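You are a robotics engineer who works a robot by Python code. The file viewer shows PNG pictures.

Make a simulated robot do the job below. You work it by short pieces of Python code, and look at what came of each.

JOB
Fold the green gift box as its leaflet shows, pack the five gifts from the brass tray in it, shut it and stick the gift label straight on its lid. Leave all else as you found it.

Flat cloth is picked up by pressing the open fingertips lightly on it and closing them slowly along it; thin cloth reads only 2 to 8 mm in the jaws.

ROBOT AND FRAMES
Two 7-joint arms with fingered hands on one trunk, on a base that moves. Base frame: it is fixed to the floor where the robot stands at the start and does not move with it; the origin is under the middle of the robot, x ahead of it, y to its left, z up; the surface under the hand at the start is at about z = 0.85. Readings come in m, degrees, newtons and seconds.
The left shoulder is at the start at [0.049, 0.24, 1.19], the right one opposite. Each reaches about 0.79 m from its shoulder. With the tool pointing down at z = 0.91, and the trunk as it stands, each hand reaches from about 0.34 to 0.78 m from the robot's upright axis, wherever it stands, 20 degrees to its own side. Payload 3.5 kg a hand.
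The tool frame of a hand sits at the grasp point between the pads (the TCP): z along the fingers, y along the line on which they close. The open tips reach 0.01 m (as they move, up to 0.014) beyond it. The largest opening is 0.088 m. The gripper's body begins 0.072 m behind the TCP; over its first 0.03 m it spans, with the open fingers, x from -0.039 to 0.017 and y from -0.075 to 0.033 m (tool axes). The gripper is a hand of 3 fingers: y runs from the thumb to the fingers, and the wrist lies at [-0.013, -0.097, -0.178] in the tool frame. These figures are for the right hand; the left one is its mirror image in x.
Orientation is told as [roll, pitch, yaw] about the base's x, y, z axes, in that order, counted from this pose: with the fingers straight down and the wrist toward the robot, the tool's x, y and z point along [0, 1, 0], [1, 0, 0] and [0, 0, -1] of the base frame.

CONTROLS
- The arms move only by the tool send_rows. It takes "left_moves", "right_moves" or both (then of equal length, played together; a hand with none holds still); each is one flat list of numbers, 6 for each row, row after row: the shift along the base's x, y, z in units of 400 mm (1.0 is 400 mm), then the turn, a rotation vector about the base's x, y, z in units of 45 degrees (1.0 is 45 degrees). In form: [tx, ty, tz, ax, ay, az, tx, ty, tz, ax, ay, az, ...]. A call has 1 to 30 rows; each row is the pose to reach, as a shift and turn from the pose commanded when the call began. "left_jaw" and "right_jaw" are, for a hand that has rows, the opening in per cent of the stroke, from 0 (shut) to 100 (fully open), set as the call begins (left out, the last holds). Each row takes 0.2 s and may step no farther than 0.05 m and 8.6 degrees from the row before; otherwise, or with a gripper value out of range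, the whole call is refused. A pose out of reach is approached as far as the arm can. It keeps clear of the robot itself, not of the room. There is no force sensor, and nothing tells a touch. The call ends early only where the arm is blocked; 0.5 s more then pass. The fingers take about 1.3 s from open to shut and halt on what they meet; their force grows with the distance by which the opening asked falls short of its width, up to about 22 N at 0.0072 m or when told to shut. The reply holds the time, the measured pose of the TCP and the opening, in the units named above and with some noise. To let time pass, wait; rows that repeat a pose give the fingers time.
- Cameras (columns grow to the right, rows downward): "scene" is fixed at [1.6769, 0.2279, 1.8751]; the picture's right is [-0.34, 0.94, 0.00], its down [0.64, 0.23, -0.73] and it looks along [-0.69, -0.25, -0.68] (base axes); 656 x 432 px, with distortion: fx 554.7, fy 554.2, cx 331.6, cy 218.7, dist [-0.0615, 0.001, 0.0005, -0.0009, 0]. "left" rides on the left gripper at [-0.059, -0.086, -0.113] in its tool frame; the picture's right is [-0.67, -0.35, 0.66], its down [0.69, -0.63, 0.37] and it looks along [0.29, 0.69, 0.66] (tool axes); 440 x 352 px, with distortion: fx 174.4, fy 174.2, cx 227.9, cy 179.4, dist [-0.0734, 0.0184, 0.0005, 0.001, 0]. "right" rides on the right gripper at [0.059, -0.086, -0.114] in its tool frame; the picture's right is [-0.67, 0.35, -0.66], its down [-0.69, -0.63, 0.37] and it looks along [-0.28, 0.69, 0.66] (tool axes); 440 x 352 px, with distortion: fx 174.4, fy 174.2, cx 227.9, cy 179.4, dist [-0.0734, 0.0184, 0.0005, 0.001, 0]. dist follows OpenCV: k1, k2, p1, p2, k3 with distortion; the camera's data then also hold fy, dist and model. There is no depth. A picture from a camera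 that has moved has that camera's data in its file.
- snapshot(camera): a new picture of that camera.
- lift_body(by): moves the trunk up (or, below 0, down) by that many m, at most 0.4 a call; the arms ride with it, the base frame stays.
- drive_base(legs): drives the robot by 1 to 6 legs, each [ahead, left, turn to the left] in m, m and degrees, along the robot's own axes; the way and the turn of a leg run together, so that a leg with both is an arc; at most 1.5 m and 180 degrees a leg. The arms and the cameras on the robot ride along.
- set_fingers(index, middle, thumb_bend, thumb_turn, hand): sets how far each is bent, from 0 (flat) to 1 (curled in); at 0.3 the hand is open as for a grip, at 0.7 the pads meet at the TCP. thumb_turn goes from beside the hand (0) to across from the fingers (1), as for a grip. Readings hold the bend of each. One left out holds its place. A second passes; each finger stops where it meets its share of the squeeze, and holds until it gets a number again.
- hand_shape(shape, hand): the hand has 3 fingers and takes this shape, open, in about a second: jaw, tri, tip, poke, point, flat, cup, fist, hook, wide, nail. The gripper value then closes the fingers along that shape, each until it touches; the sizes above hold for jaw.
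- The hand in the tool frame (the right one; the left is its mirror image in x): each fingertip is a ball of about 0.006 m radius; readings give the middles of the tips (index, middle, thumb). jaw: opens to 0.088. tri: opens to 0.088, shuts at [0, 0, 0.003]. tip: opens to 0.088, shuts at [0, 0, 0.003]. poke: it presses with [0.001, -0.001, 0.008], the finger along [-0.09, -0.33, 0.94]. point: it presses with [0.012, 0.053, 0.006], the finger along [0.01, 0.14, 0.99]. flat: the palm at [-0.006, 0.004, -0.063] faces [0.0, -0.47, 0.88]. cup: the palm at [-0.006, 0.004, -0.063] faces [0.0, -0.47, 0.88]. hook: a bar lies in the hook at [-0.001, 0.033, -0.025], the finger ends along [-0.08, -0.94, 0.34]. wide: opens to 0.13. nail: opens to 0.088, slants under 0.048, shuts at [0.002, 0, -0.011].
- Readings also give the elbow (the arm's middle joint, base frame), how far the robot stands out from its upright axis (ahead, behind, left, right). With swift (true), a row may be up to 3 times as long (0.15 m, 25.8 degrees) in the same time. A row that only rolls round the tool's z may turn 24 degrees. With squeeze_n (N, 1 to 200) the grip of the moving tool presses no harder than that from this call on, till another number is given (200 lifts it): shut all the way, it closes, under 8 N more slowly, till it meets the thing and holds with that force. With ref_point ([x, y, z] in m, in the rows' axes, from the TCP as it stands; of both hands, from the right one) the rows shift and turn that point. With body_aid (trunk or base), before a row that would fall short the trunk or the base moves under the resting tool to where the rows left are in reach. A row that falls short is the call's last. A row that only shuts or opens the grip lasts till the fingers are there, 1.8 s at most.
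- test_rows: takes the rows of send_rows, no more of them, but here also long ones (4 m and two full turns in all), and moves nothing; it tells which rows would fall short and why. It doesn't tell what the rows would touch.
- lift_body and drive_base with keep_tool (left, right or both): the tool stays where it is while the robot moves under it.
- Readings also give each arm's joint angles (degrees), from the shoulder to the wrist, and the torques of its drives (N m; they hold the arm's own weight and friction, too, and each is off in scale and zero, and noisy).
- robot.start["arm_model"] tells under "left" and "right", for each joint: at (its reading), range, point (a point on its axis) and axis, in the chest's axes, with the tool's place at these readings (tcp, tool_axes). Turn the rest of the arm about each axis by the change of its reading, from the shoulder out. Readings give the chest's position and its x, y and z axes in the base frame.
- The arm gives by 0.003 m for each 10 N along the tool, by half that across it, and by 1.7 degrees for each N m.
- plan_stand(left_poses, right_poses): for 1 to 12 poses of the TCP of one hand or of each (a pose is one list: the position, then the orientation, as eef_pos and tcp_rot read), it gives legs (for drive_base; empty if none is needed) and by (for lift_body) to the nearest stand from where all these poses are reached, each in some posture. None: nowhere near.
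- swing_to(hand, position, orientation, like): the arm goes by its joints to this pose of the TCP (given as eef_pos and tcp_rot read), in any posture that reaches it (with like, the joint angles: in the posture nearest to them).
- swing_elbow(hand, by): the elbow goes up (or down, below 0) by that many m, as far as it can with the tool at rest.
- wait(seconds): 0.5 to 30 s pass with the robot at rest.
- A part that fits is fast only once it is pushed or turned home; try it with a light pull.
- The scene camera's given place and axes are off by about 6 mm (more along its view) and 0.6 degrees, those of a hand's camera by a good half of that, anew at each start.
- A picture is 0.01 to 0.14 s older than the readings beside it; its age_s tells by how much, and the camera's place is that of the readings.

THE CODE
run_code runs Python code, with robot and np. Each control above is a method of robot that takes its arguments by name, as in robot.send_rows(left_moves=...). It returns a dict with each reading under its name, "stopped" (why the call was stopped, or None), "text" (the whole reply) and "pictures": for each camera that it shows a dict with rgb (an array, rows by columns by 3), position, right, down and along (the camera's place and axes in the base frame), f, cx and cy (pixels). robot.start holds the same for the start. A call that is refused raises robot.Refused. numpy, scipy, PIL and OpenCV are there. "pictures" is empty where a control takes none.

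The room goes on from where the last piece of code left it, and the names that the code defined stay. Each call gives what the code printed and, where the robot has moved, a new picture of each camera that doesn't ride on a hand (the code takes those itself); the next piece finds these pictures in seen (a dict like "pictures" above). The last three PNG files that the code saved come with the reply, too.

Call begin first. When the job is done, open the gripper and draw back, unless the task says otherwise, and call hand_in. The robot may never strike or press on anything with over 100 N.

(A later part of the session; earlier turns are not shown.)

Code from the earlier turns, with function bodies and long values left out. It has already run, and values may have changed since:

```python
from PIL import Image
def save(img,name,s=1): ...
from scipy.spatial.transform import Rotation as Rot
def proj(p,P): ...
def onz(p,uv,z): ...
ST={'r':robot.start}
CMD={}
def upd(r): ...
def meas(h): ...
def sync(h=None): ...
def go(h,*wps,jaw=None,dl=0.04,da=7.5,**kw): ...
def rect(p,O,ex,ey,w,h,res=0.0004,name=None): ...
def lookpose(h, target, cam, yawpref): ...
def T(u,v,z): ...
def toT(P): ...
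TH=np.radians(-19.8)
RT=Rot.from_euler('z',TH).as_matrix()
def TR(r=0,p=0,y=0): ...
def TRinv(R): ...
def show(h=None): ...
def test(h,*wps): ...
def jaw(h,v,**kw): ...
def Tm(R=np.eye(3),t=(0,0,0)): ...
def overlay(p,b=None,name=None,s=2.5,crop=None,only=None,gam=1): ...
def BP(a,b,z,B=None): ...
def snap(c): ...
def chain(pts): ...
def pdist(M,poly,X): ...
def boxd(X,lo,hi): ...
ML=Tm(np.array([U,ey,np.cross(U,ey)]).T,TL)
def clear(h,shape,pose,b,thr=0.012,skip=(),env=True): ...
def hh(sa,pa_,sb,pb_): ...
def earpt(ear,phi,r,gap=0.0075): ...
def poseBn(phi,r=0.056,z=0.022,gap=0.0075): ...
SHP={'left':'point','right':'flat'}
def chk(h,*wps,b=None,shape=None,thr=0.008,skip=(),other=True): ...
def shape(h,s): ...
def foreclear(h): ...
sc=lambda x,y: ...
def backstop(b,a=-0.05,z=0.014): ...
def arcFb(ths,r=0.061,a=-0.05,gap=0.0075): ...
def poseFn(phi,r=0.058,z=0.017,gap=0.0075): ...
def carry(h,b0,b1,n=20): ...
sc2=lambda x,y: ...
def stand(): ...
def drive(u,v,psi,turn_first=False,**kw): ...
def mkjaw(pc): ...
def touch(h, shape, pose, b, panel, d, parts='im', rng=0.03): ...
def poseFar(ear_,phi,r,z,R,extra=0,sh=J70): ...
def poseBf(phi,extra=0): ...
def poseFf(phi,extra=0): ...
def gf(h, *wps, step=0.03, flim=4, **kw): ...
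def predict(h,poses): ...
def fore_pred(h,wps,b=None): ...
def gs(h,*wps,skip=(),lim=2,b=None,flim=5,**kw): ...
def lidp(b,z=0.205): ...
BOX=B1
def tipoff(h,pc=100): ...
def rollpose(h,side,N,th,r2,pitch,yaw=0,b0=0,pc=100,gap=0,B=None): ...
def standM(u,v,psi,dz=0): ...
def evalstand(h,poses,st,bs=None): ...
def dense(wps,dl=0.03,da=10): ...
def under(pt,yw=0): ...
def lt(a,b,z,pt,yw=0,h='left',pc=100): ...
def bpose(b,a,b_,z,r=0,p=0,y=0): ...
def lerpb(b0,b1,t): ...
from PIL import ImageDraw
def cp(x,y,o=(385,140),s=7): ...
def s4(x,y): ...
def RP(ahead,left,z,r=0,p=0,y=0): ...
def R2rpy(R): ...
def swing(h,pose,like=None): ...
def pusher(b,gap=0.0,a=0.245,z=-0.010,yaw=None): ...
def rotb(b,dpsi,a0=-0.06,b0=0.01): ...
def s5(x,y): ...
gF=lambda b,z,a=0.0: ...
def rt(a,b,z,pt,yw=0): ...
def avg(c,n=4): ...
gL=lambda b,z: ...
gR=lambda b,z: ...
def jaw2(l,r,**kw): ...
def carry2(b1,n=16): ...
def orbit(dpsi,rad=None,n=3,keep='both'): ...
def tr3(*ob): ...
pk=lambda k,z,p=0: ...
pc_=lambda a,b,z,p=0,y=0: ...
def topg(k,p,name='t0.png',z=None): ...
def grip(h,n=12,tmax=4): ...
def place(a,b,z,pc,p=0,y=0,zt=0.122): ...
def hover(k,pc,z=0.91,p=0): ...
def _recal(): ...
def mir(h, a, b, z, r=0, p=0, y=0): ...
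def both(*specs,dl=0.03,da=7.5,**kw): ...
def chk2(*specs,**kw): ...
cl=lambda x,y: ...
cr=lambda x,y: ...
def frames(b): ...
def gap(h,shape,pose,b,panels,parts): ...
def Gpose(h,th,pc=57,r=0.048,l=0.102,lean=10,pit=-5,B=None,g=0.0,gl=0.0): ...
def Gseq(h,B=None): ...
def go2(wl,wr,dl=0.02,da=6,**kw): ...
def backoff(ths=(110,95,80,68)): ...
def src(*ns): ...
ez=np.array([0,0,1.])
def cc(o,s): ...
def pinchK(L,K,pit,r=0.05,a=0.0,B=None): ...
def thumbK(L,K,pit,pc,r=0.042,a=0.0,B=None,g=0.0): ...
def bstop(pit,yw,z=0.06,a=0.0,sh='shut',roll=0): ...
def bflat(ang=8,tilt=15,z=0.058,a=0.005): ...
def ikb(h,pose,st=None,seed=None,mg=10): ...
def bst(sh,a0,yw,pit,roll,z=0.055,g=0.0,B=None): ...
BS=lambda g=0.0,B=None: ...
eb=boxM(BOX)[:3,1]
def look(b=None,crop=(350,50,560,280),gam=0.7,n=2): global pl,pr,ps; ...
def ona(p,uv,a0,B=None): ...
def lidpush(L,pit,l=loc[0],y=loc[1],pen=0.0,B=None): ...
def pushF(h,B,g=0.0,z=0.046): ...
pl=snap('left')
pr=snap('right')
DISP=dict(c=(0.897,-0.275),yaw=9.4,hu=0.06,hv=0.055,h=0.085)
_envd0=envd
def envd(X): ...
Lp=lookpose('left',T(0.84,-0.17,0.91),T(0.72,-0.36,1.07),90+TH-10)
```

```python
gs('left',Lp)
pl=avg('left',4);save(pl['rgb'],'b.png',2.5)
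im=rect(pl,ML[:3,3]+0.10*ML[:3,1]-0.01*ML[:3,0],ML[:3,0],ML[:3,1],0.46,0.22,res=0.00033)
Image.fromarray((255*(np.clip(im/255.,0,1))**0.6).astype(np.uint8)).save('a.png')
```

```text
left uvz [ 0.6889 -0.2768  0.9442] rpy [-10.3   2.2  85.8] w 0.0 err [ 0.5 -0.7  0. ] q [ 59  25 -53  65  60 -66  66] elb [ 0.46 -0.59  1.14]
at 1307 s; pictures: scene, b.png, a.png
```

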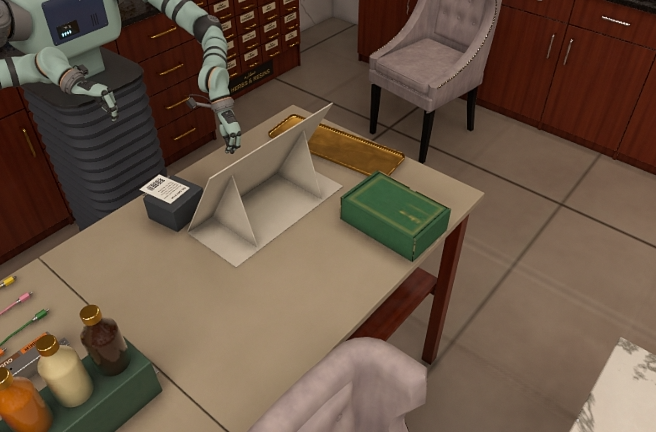

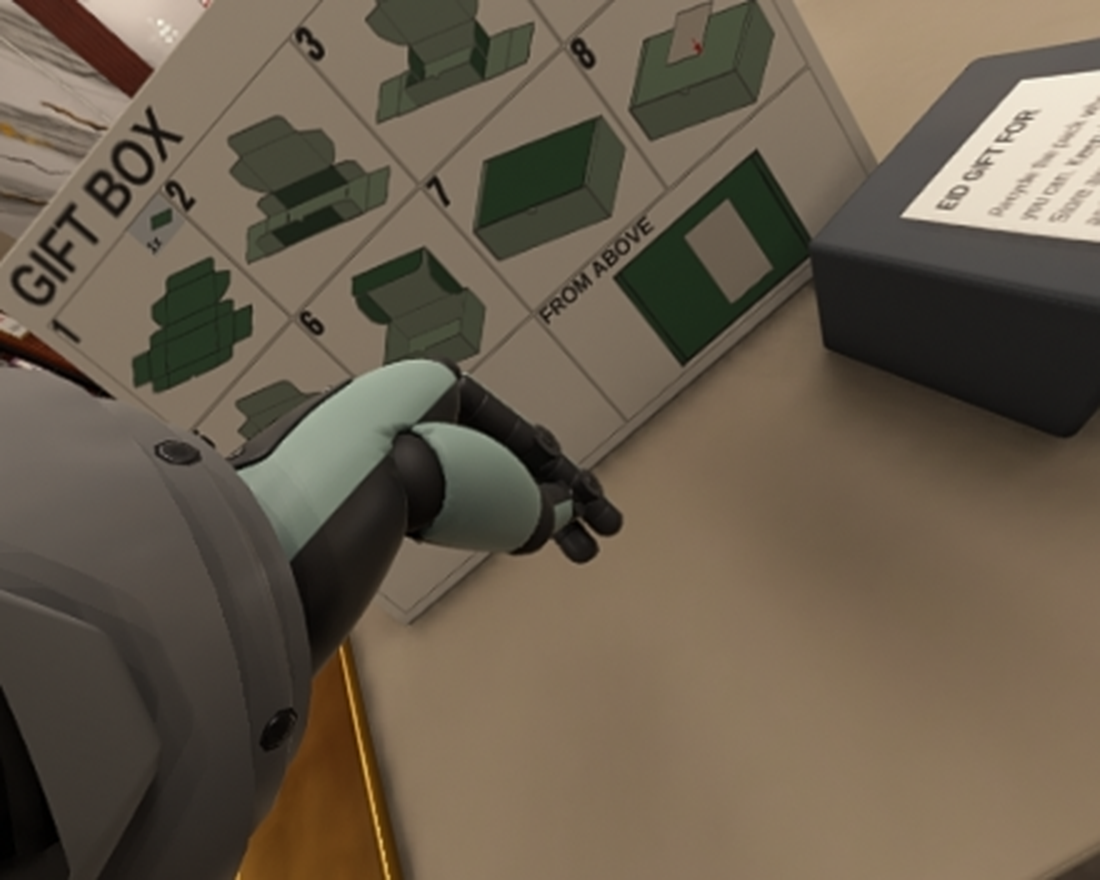

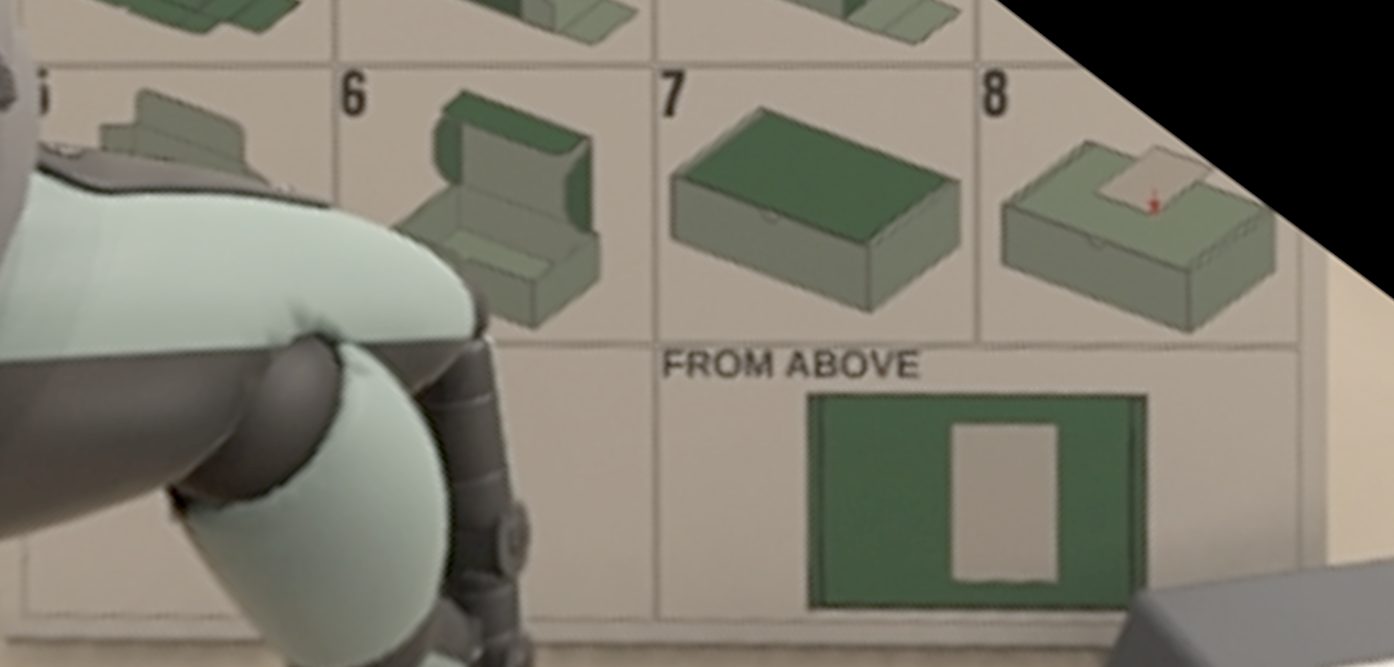

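```python
Lp2=lookpose('left',T(0.905,-0.31,0.93),T(0.78,-0.44,1.04),90+TH-10)
print(toT(Lp2[0]),TRinv(Lp2[1]),chk('left',Lp2,thr=0.04),fore_pred('left',[Lp2]))
gs('left',Lp2)
pl=avg('left',4);pr=avg('right',4);ps=avg('scene',4)
overlay(pl,None,'b.png',s=2.5,gam=0.75);overlay(pr,None,'c.png',s=9,crop=(95,185,200,290),gam=0.75)
```

```text
[ 0.77522945 -0.35352547  0.91204533] [-16.76035029   1.20708992  77.33121018] {} ({}, array([ 0.47, -0.61,  1.1 ]), array([ 52.,  22., -56.,  77.,  53., -62.,  71.]))
left uvz [ 0.7762 -0.3549  0.912 ] rpy [-16.8   1.3  77.5] w 0.0 err [ 1.  -1.4 -0. ] q [ 52  22 -57  78  53 -62  72] elb [ 0.47 -0.61  1.1 ]
at 1316 s; pictures: scene, b.png, c.png
```

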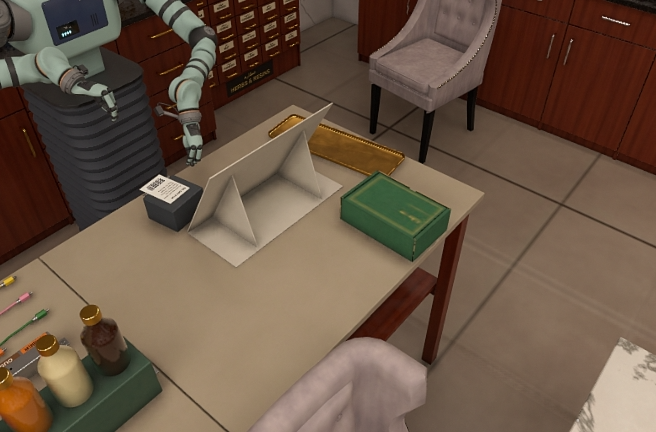

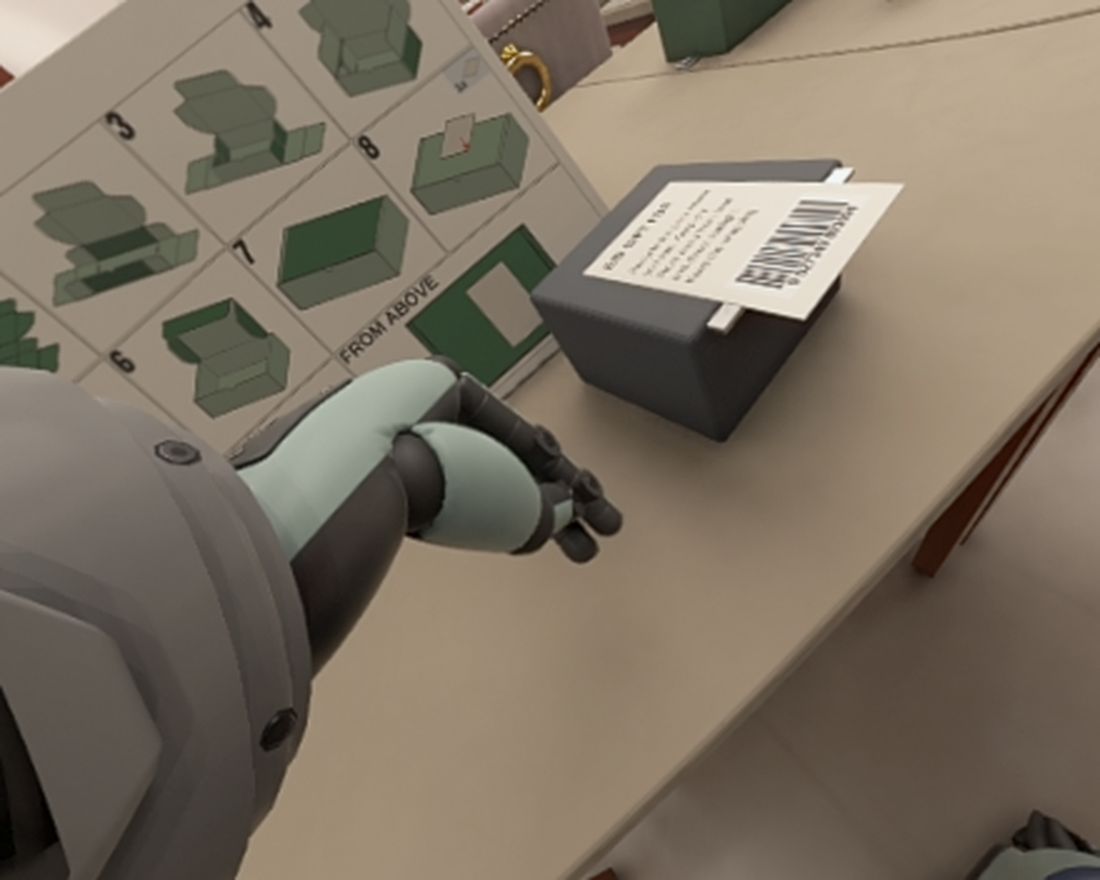

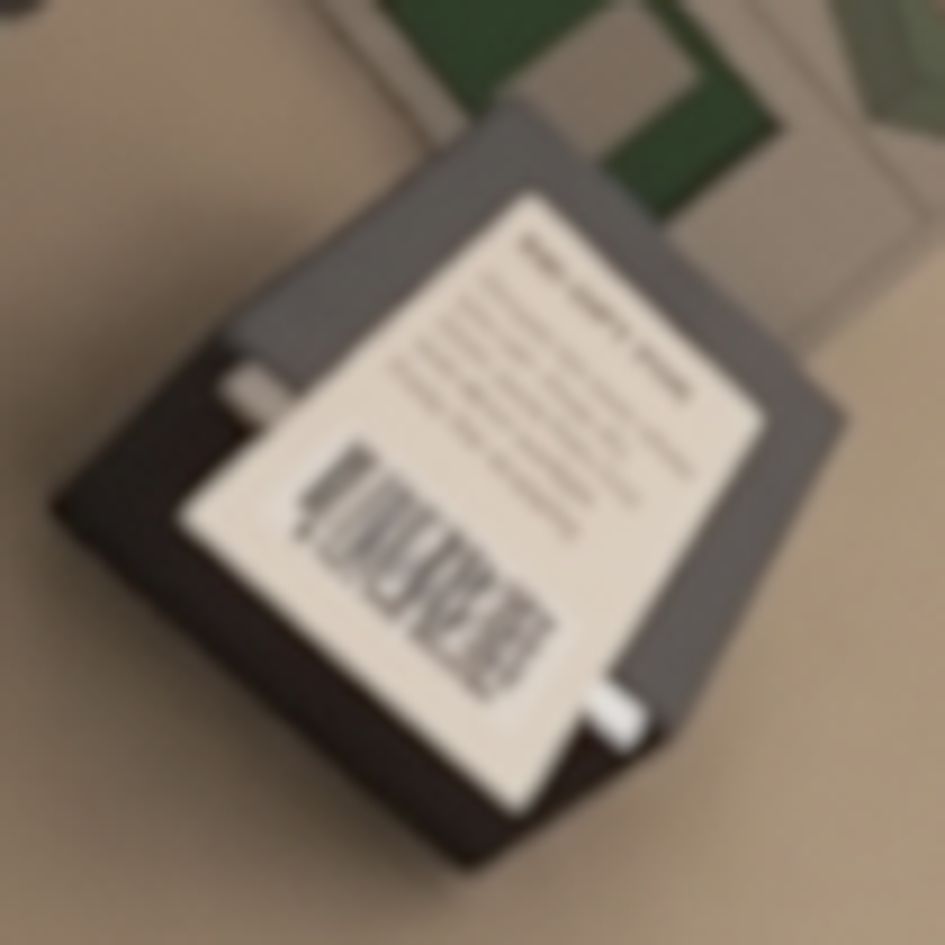

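```python
r9=cc((95,185),9);s10=cc((130,160),10);l25=cc((0,0),2.5)
C={'TL':((583,273),(532,188),(598,277)),'TR':((667,182),(768,418),(406,442)),'BR':((904,183),(520,816),(93,297)),'BL':((807,321),(178,519),(291,141)),
   'dTL':((531,296),(510,92),(726,290)),'dTR':((656,165),(850,415),(430,530)),'dBR':((842,160),(672,735),(132,385)),'dBL':((694,345),(222,335),(425,152)),'footBL':((722,441),(52,505),None),'barL':((714,328),(228,372),None),'barR':((854,168),(640,740),None)}
LC={}
for k,(a1,a2,a3) in C.items():
    o=[(pl,np.array(l25(*a1))*2.5),(pr,np.array(r9(*a2))*2.5)]
    q2,e2=tr3(*o)
    if a3:o.append((ps,np.array(s10(*a3))*2.5))
    q,e=tr3(*o);LC[k]=q;print(k,q.round(4),round(e,2),q2.round(4),round(e2,2))
for a1,a2 in (('TL','TR'),('BL','BR'),('BL','TL'),('BR','TR')):
    d=LC[a2]-LC[a1];print(a1,a2,np.linalg.norm(d).round(4),np.degrees(np.arctan2(d[1],d[0])).round(1))
```

```text
TL [ 0.8564 -0.2489  0.9263] 1.42 [ 0.8546 -0.2504  0.9282] 1.05
TR [ 0.9328 -0.2342  0.9253] 1.17 [ 0.9316 -0.2333  0.9252] 0.02
BR [ 0.951  -0.3492  0.9243] 1.2 [ 0.9502 -0.3491  0.9245] 0.76
BL [ 0.874  -0.363   0.9248] 0.71 [ 0.8731 -0.3631  0.9254] 0.04
dTL [ 0.8326 -0.2251  0.9208] 1.76 [ 0.8306 -0.232   0.9266] 0.49
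dTR [ 0.9488 -0.2057  0.9225] 1.03 [ 0.9463 -0.2082  0.9246] 0.11
dBR [ 0.9646 -0.3132  0.9226] 1.07 [ 0.9624 -0.3146  0.9245] 0.21
dBL [ 0.8498 -0.333   0.922 ] 1.63 [ 0.8484 -0.3321  0.9218] 0.7
footBL [ 0.8477 -0.3319  0.8544] 0.27 [ 0.8477 -0.3319  0.8544] 0.27
barL [ 0.8556 -0.3378  0.9259] 0.52 [ 0.8556 -0.3378  0.9259] 0.52
barR [ 0.9579 -0.3224  0.9248] 1.04 [ 0.9579 -0.3224  0.9248] 1.04
TL TR 0.0779 10.9
BL BR 0.0782 10.2
BL TL 0.1155 98.8
BR TR 0.1164 99.0
at 1316 s; pictures: none, as the robot has not moved
```

```python
for x in ((900,545),(1090,335),(570,875)): print('table edge',toT(onz(pl,np.array(x)/2.5-0.5,0.85)).round(3))
DISP.update(c=(0.898,-0.270),yaw=9.2,hu=0.059,hv=0.055,h=0.074)
LY=99.2;LE=(LC['BL']+LC['BR'])/2;LE[2]=0.925;ld=np.array([np.cos(np.radians(LY)),np.sin(np.radians(LY)),0])
def lgrip(d=0.012,pit=88,dz=0.0):
    R=TR(0,-pit,LY);c=T(*(LE+d*ld))+dz*ez
    return (c-R@np.array([-0.001,-0.001,0.0025]),R)
Pg=lgrip();Pp=lgrip(-0.05)
print(clear('right',mkjaw(30),Pg,BOX,0.03))
for st in ((0.764,-0.888,90.8,0),(0.764,-0.888,90.8,-0.12),(0.76,-0.95,92,-0.15),(0.76,-0.95,92,-0.25),(0.72,-0.95,90,-0.2)):
    w=dense([(Pp[0]+0.1*ez,TR(0,-60,LY)),Pp,Pg])
    print(st,evalstand('right',w,st),ikb('right',Pg,st,[30,30,-60,100,-30,-50,100])[1].round())
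```

```text
table edge [ 0.854 -0.417  0.85 ]
table edge [ 0.978 -0.416  0.85 ]
table edge [ 0.68  -0.417  0.85 ]
[('i', 'disp', 23), ('m', 'disp', 24), ('t', 'disp', 16)]
(0.764, -0.888, 90.8, 0) (array([ 90.,  47.,  75.,  24.,  88.,  65., -10.]), {}, array([ 1.21, -0.71,  1.12]), array([ 1.08, -0.7 ,  1.03])) [ 23.  25. -55.  69. -88. -77. 162.]
(0.764, -0.888, 90.8, -0.12) (array([96., 64., 75.,  8., 99., 71., 13.]), {}, array([ 1.23, -0.69,  1.06]), array([ 1.16, -0.68,  0.96])) [ 21.  31. -45.  88. -92. -65. 155.]
(0.76, -0.95, 92, -0.15) (array([100.,  63.,  82.,  17.,  99.,  80.,  13.]), {}, array([ 1.22, -0.72,  1.06]), array([ 1.14, -0.71,  0.95])) [ 29.  31. -43.  80. -90. -61. 156.]
(0.76, -0.95, 92, -0.25) (array([107.,  73.,  84.,  13., 112.,  83.,  26.]), {}, array([ 1.23, -0.72,  1.02]), array([ 1.17, -0.7 ,  0.9 ])) [ 33.  38. -39.  97. -73. -52. 135.]
(0.72, -0.95, 90, -0.2) (array([99., 70., 88., 16., 98., 89., 17.]), {}, array([ 1.21, -0.75,  1.05]), array([ 1.13, -0.73,  0.92])) [ 30.  37. -40.  88. -86. -54. 152.]
at 1316 s; pictures: none, as the robot has not moved
```

```python
_envd1=envd
def envd(X):
    o=_envd1(X);o['table']=boxd(X,(0.287,-0.42,0.82),(2,0.342,0.85));return o
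for st in ((0.80,-0.95,100,-0.15),(0.80,-0.95,100,-0.22),(0.86,-0.96,105,-0.2),(0.86,-0.96,112,-0.2),(0.9,-0.96,100,-0.2),(0.8,-0.9,100,-0.2)):
    w=dense([(Pp[0]+0.1*ez,TR(0,-60,LY)),Pp,Pg])
    print(st,evalstand('right',w,st))
Pl=(BP(0.019,-0.047,0.076+0.028),TR(0,-74,BOX['yaw']+90))
print(clear('right','shut',Pl,BOX,0.03))
for st in ((-0.08,0.35,-3,-0.1),(-0.08,0.35,-3,-0.15),(-0.08,0.3,0,-0.1),(-0.05,0.4,-10,-0.1)):
    w=dense([(Pl[0]+0.1*ez-0.05*eb,TR(0,-60,-3)),Pl])
    print(st,evalstand('right',w,st))
```

```text
(0.8, -0.95, 100, -0.15) (array([100.,  69.,  77.,  11., 110.,  67.,  15.]), {}, array([ 1.24, -0.67,  1.06]), array([ 1.17, -0.67,  0.96]))
(0.8, -0.95, 100, -0.22) (array([106.,  74.,  78.,   7., 119.,  68.,  23.]), {}, array([ 1.24, -0.67,  1.04]), array([ 1.19, -0.66,  0.93]))
(0.86, -0.96, 105, -0.2) (array([109.,  72.,  73.,  10., 125.,  57.,  22.]), {}, array([ 1.25, -0.62,  1.03]), array([ 1.2 , -0.62,  0.95]))
(0.86, -0.96, 112, -0.2) (array([105.,  72.,  74.,   4., 129.,  49.,  19.]), {}, array([ 1.25, -0.6 ,  1.05]), array([ 1.2 , -0.6 ,  0.96]))
(0.9, -0.96, 100, -0.2) (array([106.,  60.,  68.,  18., 127.,  58.,  22.]), {}, array([ 1.25, -0.62,  1.02]), array([ 1.2 , -0.62,  0.94]))
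(0.8, -0.9, 100, -0.2) (array([103.,  74.,  73.,  -2., 118.,  59.,  23.]), {}, array([ 1.25, -0.62,  1.04]), array([ 1.2 , -0.62,  0.94]))
[('wrist', 'table', 15), ('i', 'L', 22), ('m', 'L', 24), ('t', 'F', 9), ('t', 'L', 14), ('t', 'K', 14)]
(-0.08, 0.35, -3, -0.1) (array([115.,  61.,  71.,  23., 130.,  69.,  29.]), {'tray': 22, 'table': 13}, array([ 0.16, -0.07,  1.08]), array([ 0.16, -0.03,  1.02]))
(-0.08, 0.35, -3, -0.15) (array([109.,  65.,  72.,  20., 137.,  67.,  34.]), {'tray': 13, 'table': 13}, array([ 0.17, -0.07,  1.06]), array([ 0.17, -0.04,  1.  ]))
(-0.08, 0.3, 0, -0.1) (array([113.,  57.,  67.,  24., 137.,  60.,  28.]), {'tray': 19, 'table': 13}, array([ 0.19, -0.08,  1.07]), array([ 0.19, -0.04,  1.02]))
(-0.05, 0.4, -10, -0.1) (array([114.,  61.,  73.,  21., 122.,  79.,  30.]), {'table': 13, 'tray': 24}, array([ 0.13, -0.06,  1.08]), array([ 0.13, -0.01,  1.01]))
at 1316 s; pictures: none, as the robot has not moved
```

```python
gs('left',(CMD['left'][0]+0.1*ez,CMD['left'][1]),RP(0.47,0.2,1.17,0,-30,-15))
drive(0.86,-0.97,100)
jaw('right',30);SHP['right']=mkjaw(30)
Ph=(Pp[0]+0.2*ez,Pp[1])
print(chk('right',Ph),fore_pred('right',[Ph]),test('right',Ph)['text'][:60])
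```

```text
left uvz [ 0.556  -0.4229  1.169 ] rpy [  0.3 -29.7  75.5] w 0.0 err [-1.1 -1.6 -1. ] q [ 41  73 -32 137  51 -72  82] elb [ 0.25 -0.73  1.23]
drive None [  0.861  -0.97  100.   ]
left uvz [ 0.5825 -0.541   1.1688] rpy [  0.2 -29.8  84.7] w 0.0 err [0. 0. 0.] q [ 41  73 -32 137  51 -72  82] elb [ 0.34 -0.89  1.22]
right uvz [ 0.9442 -0.4754  1.1211] rpy [  0.1 -25.3 115. ] w 0.0004 err [0. 0. 0.] q [ 63  75 -65 134  42 -70  99] elb [ 1.31 -0.68  1.28]
every row is in reach
{} ({}, array([ 1.23, -0.68,  1.11]), array([ 41.,  44., -66., 103., -50., -91., 141.])) every row is in reach
right fingertips at the last pose, as
at 1327 s; pictures: scene
```

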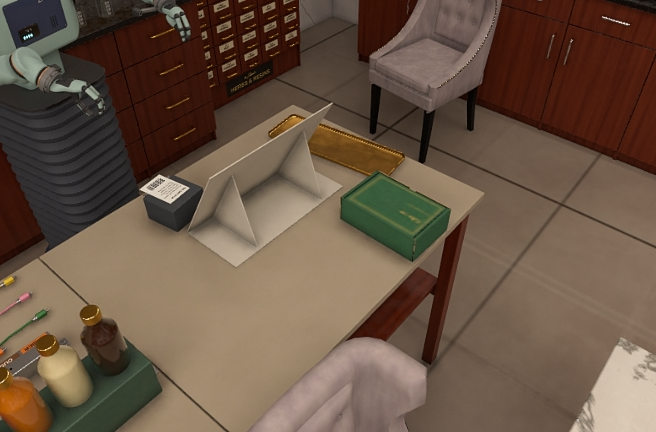

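```python
gs('right',Ph)
upd(robot.lift_body(by=-0.17));upd(robot.wait(seconds=0.5));sync();show()
gs('right',Pp)
Lp3=lookpose('left',T(0.912,-0.345,0.925),T(0.75,-0.42,1.02),90+TH-25)
print(toT(Lp3[0]),TRinv(Lp3[1]),chk('left',Lp3,thr=0.03),fore_pred('left',[Lp3]),test('left',Lp3)['text'][:50],hh('shut',Lp3,'jaw30',Pg))
```

```text
right uvz [ 0.9197 -0.4075  1.124 ] rpy [  2.5 -87.8  96.9] w 0.0265 err [-0.2  0.5 -2.1] q [ 41  44 -67 103 -49 -92 141] elb [ 1.22 -0.68  1.11]
left uvz [ 0.5805 -0.5326  0.9755] rpy [ -0.8 -27.3  85. ] w 0.0 err [0. 0. 0.] q [ 34  64 -12 144  59 -87  76] elb [ 0.34 -0.86  0.97]
right uvz [ 0.9189 -0.408   0.9552] rpy [ -2.3 -88.  101.6] w 0.0265 err [0. 0. 0.] q [ 21  28 -32 115 -81 -55 119] elb [ 1.19 -0.76  0.82]
right uvz [ 0.9197 -0.4075  0.926 ] rpy [ -2.2 -88.  101.5] w 0.0265 err [-0.2  0.5 -0.1] q [ 20  28 -34 110 -87 -57 126] elb [ 1.19 -0.76  0.82]
every row is in reach
[ 0.78403289 -0.33887245  0.89298393] [-20.67472768  -0.31384101  57.45734306] {} ({}, array([ 0.55, -0.64,  1.  ]), array([ 78.,  21., -36.,  59.,  95., -80.,  25.])) every row is in reach
left fingertips at the last  (np.float64(0.108), 'i', 'i')
at 1338 s; pictures: scene
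```

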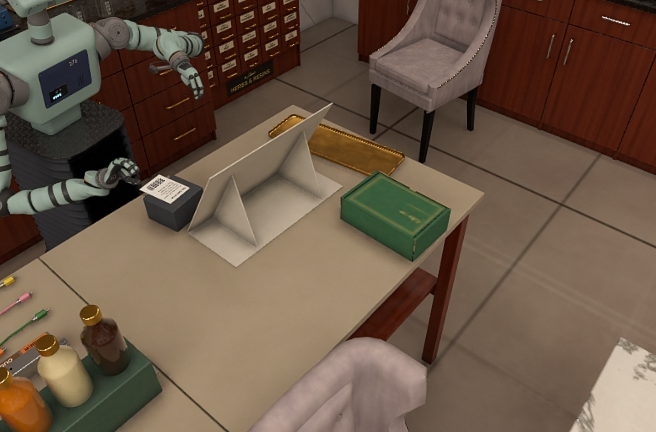

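```python
gs('left',(Lp3[0]+0.06*ez,Lp3[1]),(Lp3[0]+0.01*ez,Lp3[1]))
gs('right',lgrip(-0.012),dl=0.012)
pl=avg('left',2);pr=avg('right',2);ps=avg('scene',2)
def marks(p,pts,name,s=2.5,crop=None,gam=0.75,poly=None):
    I=overlay(p,None,None,s=s,crop=crop,gam=gam);d=ImageDraw.Draw(I);o=np.array(crop[:2]) if crop else np.zeros(2)
    for X in pts:
        x=(proj(p,np.array(X))+0.5-o)*s;d.ellipse([x[0]-3,x[1]-3,x[0]+3,x[1]+3],outline=(255,0,0))
    if poly is not None:
        Q=np.vstack([np.linspace(poly[i],poly[(i+1)%len(poly)],8) for i in range(len(poly))]);uv=(proj(p,Q)+0.5-o)*s
        d.line([tuple(x) for x in uv],fill=(255,60,200),width=1)
    I.save(name)
def tipsW(h):
    P,R=meas(h);return [P+R@np.array(t) for t in ST['r'][h+'_fingertips']]
LP_=[T(*LC[k]) for k in ('TL','TR','BR','BL')]
marks(pl,tipsW('right'),'b.png',poly=LP_);marks(pr,tipsW('right'),'c.png',poly=LP_);marks(ps,tipsW('right'),'a.png',s=8,crop=(100,145,220,245),poly=LP_)
```

```text
left uvz [ 0.784  -0.34    0.9026] rpy [-20.4  -0.3  57.4] w 0.0 err [-0.  -1.1 -0.4] q [ 78  21 -35  60  95 -82  27] elb [ 0.55 -0.64  1.  ]
right uvz [ 0.9138 -0.3705  0.9267] rpy [ -1.3 -88.  100.6] w 0.0265 err [-0.   0.1  0.6] q [ 25  27 -33 103 -87 -56 129] elb [ 1.18 -0.73  0.83]
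at 1348 s; pictures: scene, b.png, c.png, a.png
```

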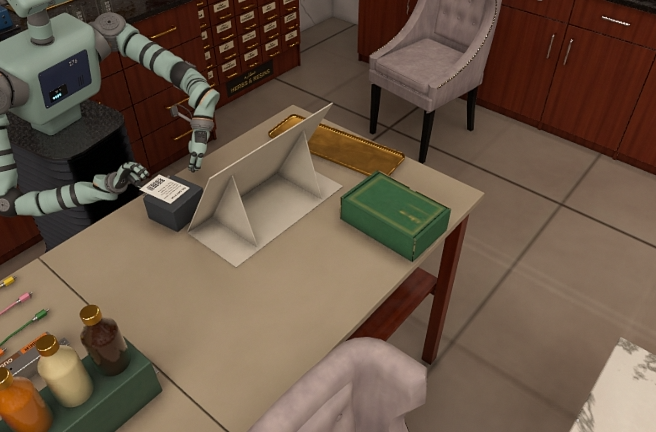

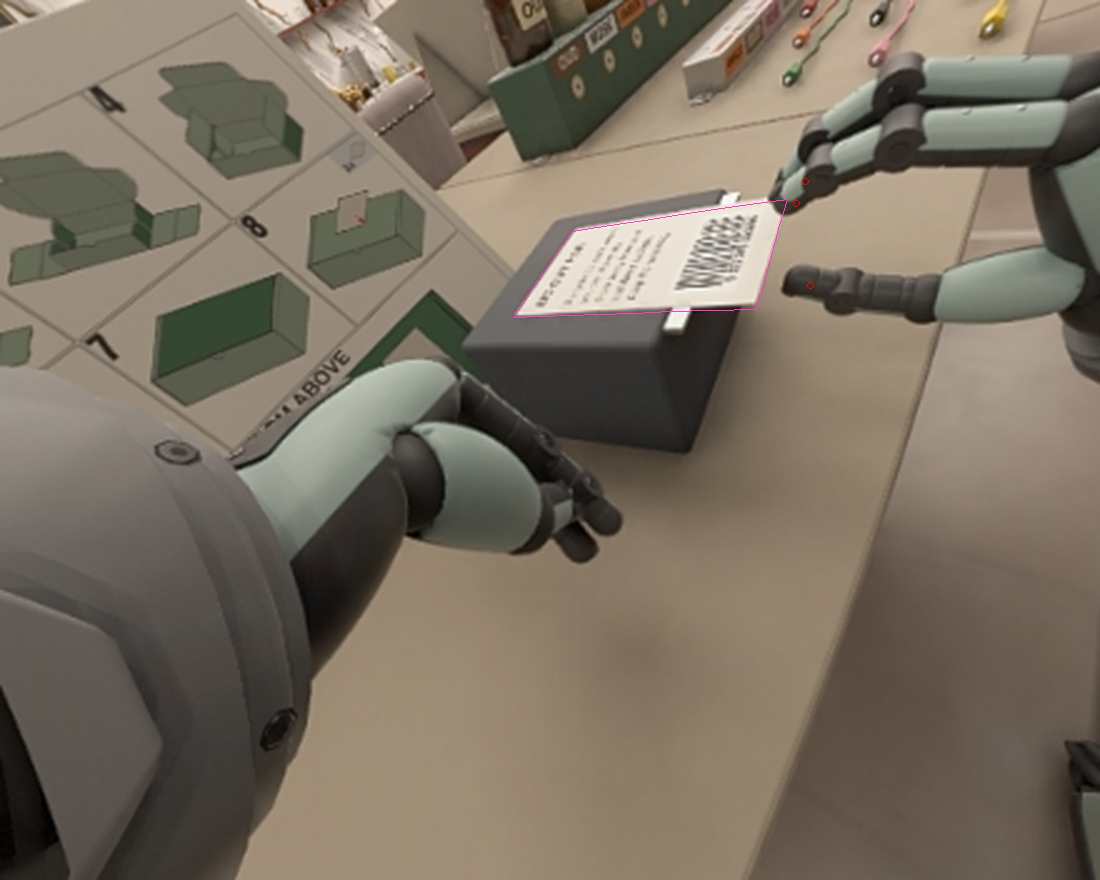

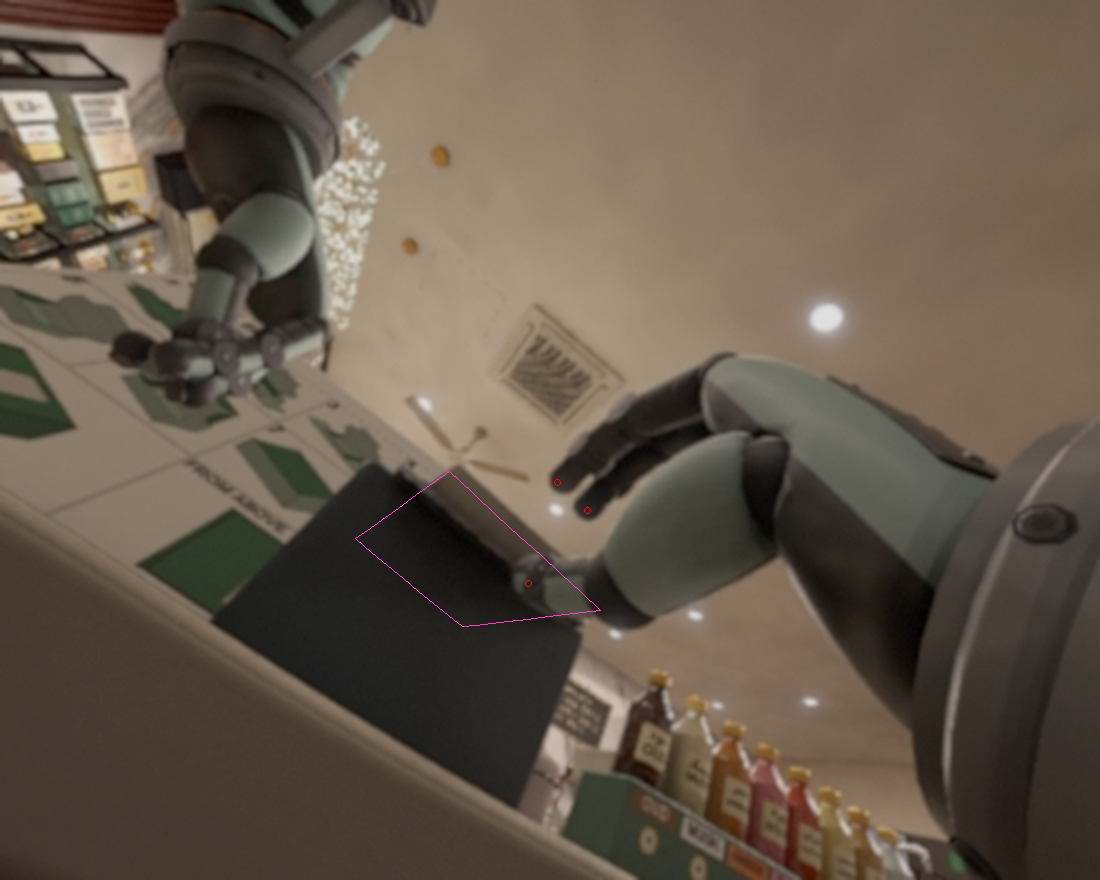

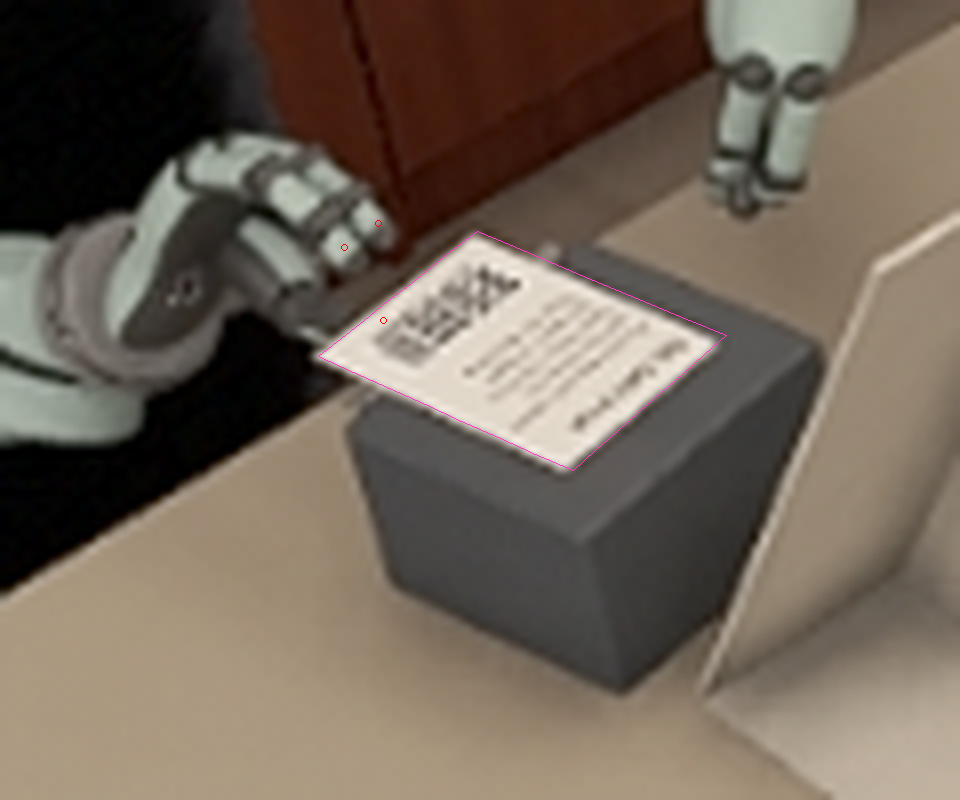

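```python
go('right',lgrip(0.0095),dl=0.006)
pl=avg('left',2);pr=avg('right',2)
marks(pl,tipsW('right'),'b.png',s=7,crop=(230,20,400,160));marks(pr,tipsW('right'),'c.png',s=7,crop=(130,150,290,280),gam=0.55)
```

```text
right uvz [ 0.911  -0.3487  0.926 ] rpy [ -0.5 -88.   99.9] w 0.0265 err [ 0.6  0.6 -0.1] q [ 28  26 -32  99 -87 -56 131] elb [ 1.17 -0.72  0.84]
at 1353 s; pictures: scene, b.png, c.png
```

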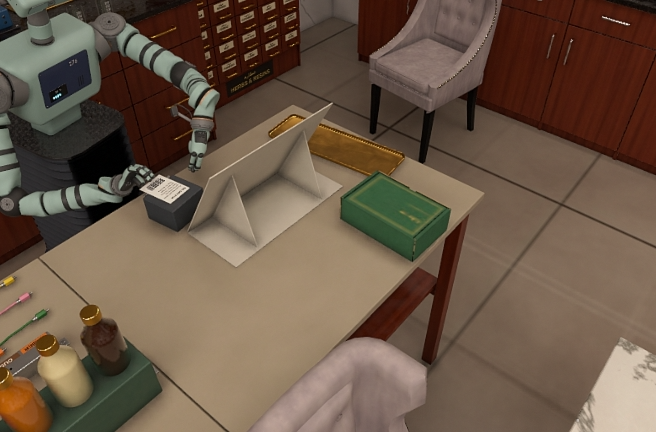

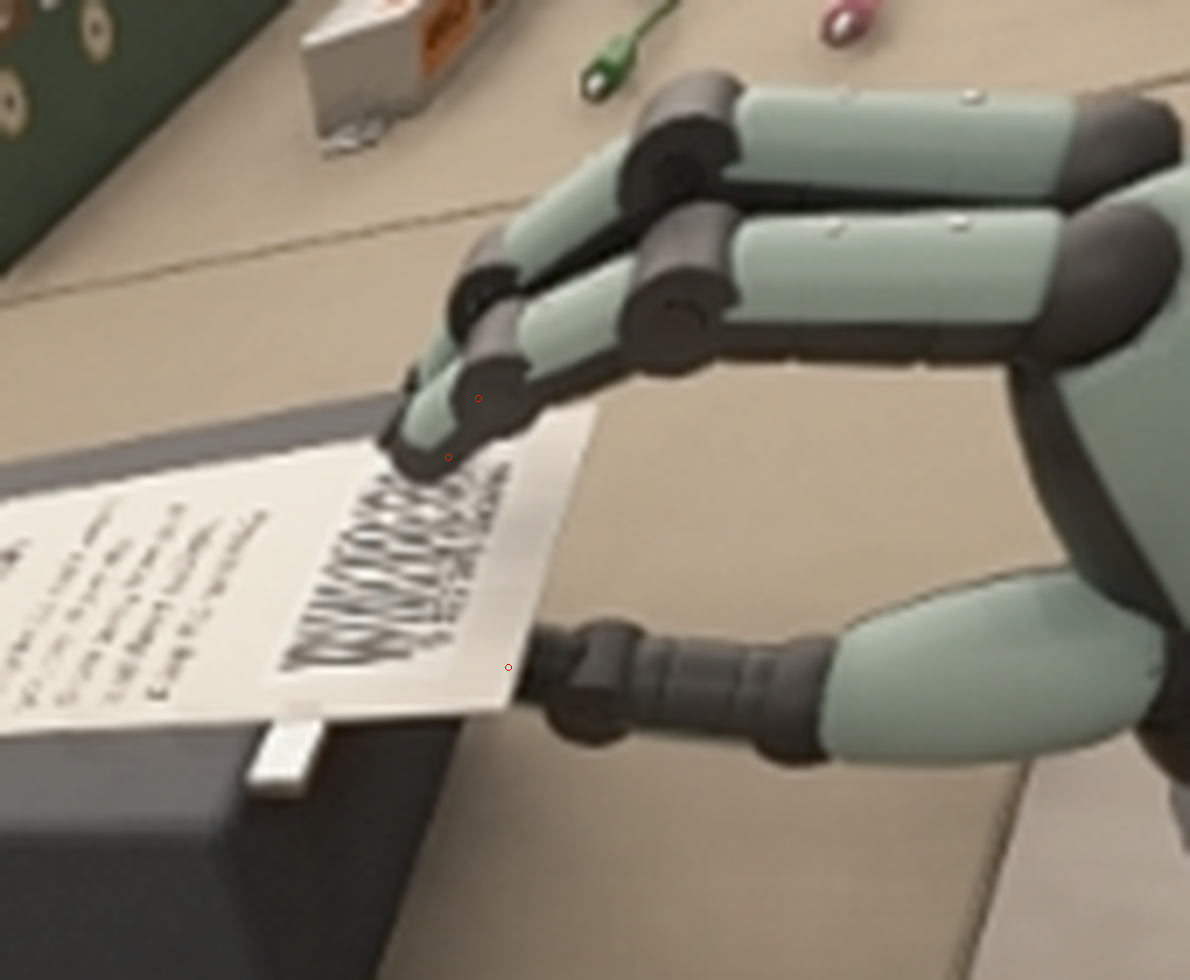

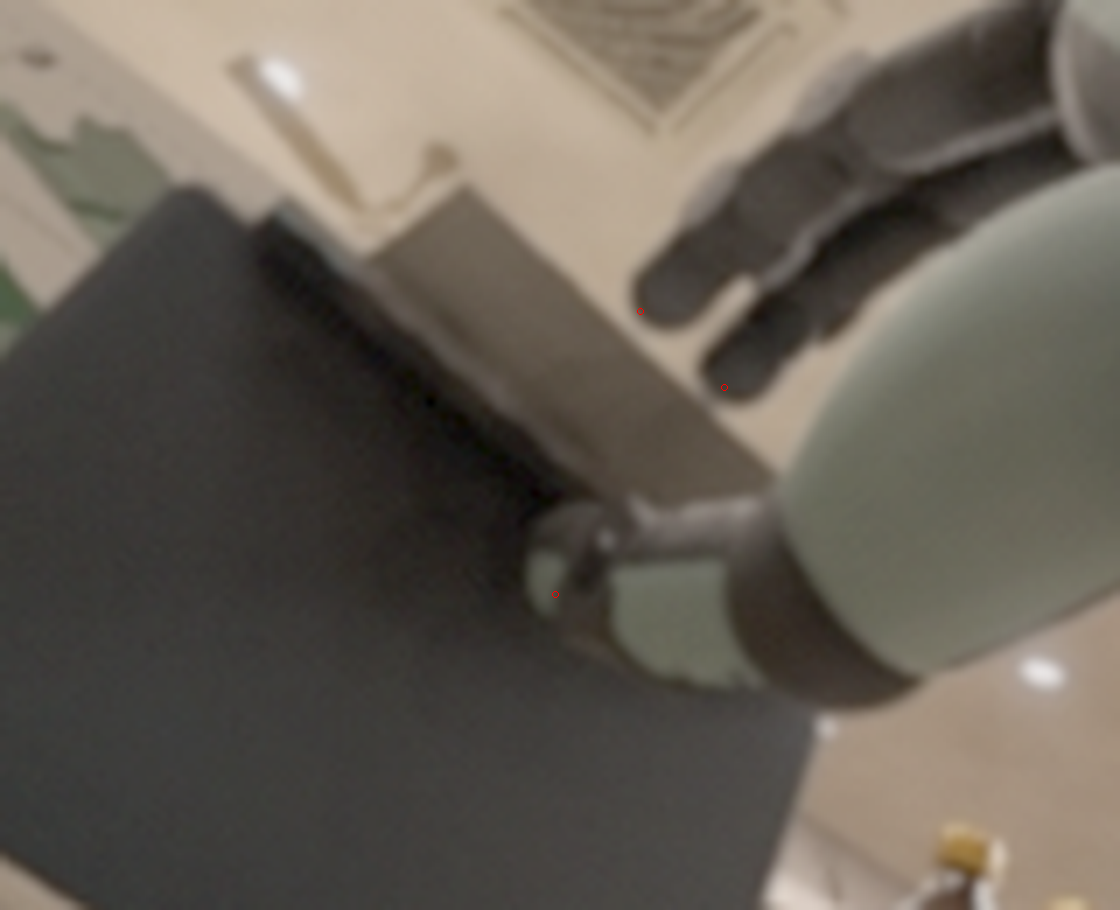

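```python
grip('right',12);SHP['right']='shut'
pl=avg('left',2);pr=avg('right',2)
marks(pl,tipsW('right'),'b.png',s=5,crop=(170,10,420,190));marks(pr,tipsW('right'),'c.png',s=7,crop=(130,150,290,280),gam=0.55)
```

```text
grip 0.0 [[0.0048, 0.0038, 0.0034], [-0.0092, 0.0032, 0.0035], [-0.0002, -0.0037, 0.002]]
at 1360 s; pictures: scene, b.png, c.png
```

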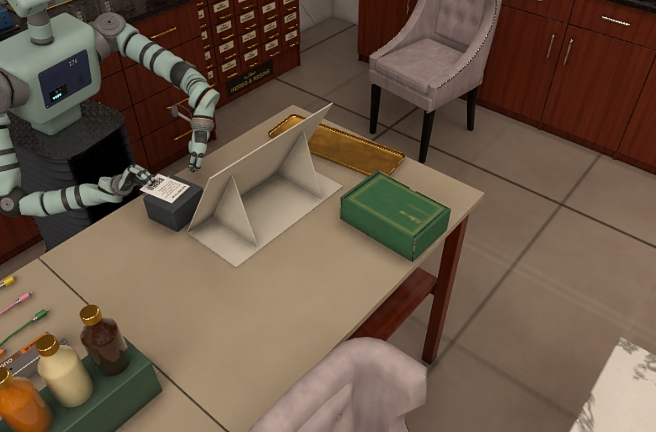

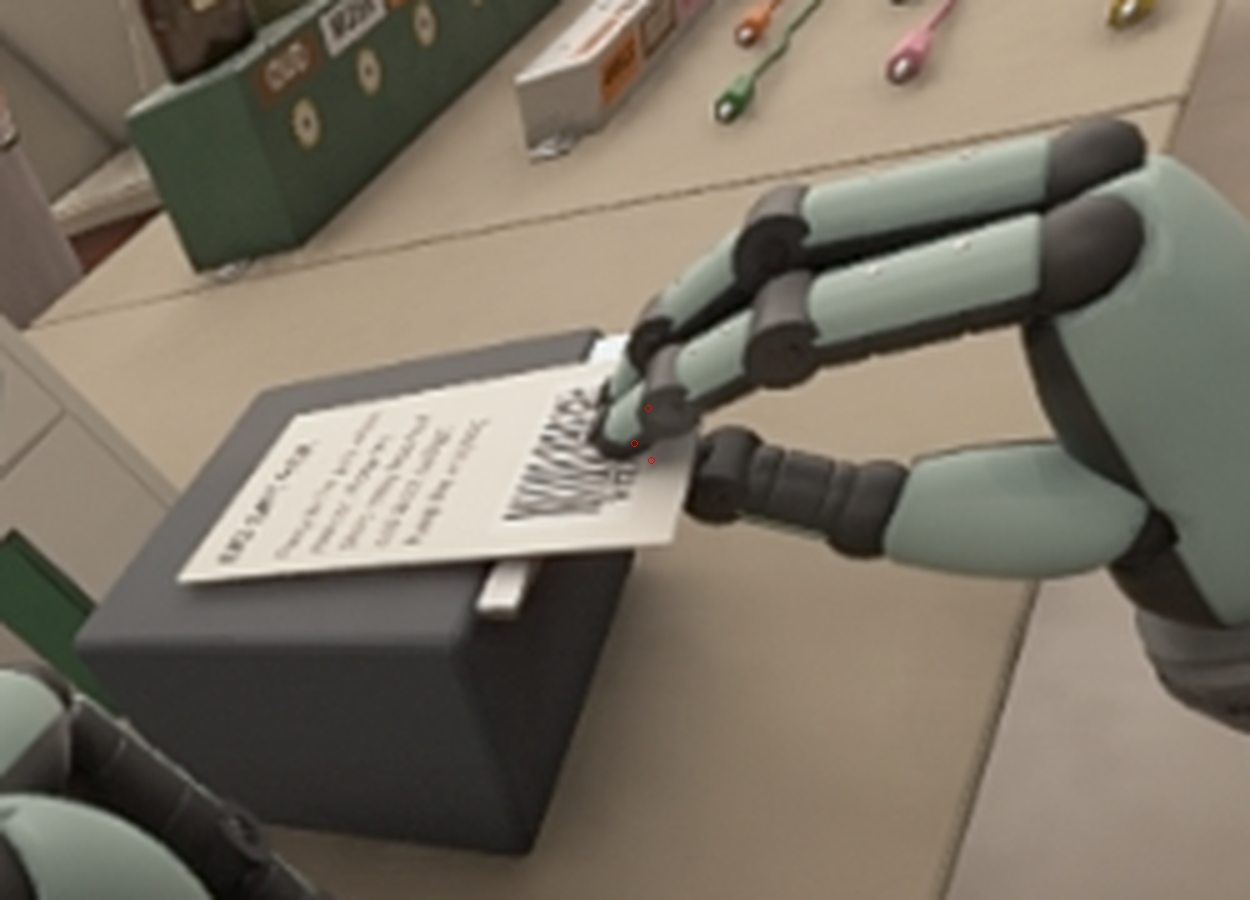

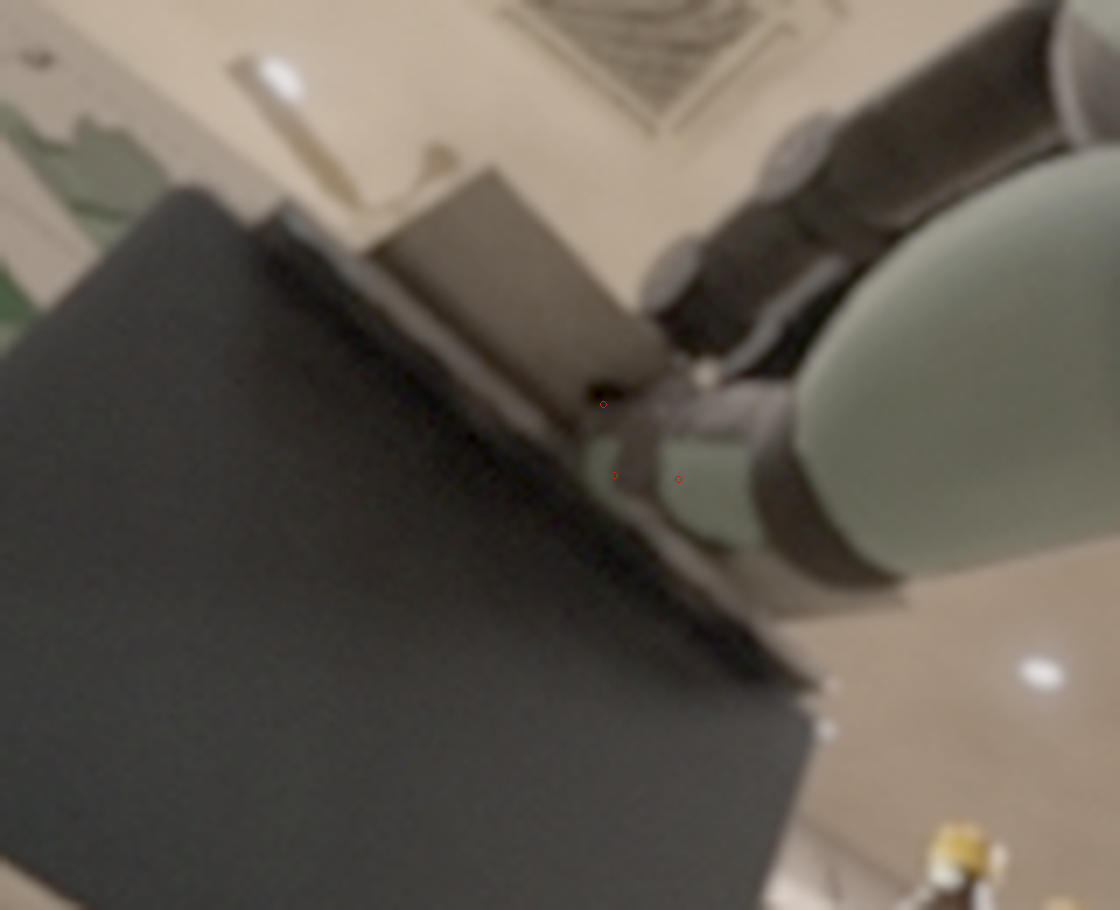

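```python
go('right',lgrip(0.0065,dz=0.006),lgrip(0.0,dz=0.016),dl=0.003)
pl=avg('left',2);pr=avg('right',2);ps=avg('scene',2)
marks(pl,tipsW('right'),'b.png',s=5,crop=(170,10,420,190));marks(pr,tipsW('right'),'c.png',s=6,crop=(110,140,300,290),gam=0.55);marks(ps,[],'a.png',s=8,crop=(100,145,220,245),poly=LP_)
print(ST['r']['right_fingertips'])
```

```text
right uvz [ 0.9132 -0.357   0.9414] rpy [ -1.  -88.  100.3] w 0.0 err [ 1.3  1.7 -0.7] q [ 27  27 -31 103 -85 -54 126] elb [ 1.17 -0.72  0.83]
[[0.005, 0.004, 0.0023], [-0.0083, 0.0028, 0.0028], [-0.0002, -0.0048, 0.003]]
at 1366 s; pictures: scene, b.png, c.png, a.png
```

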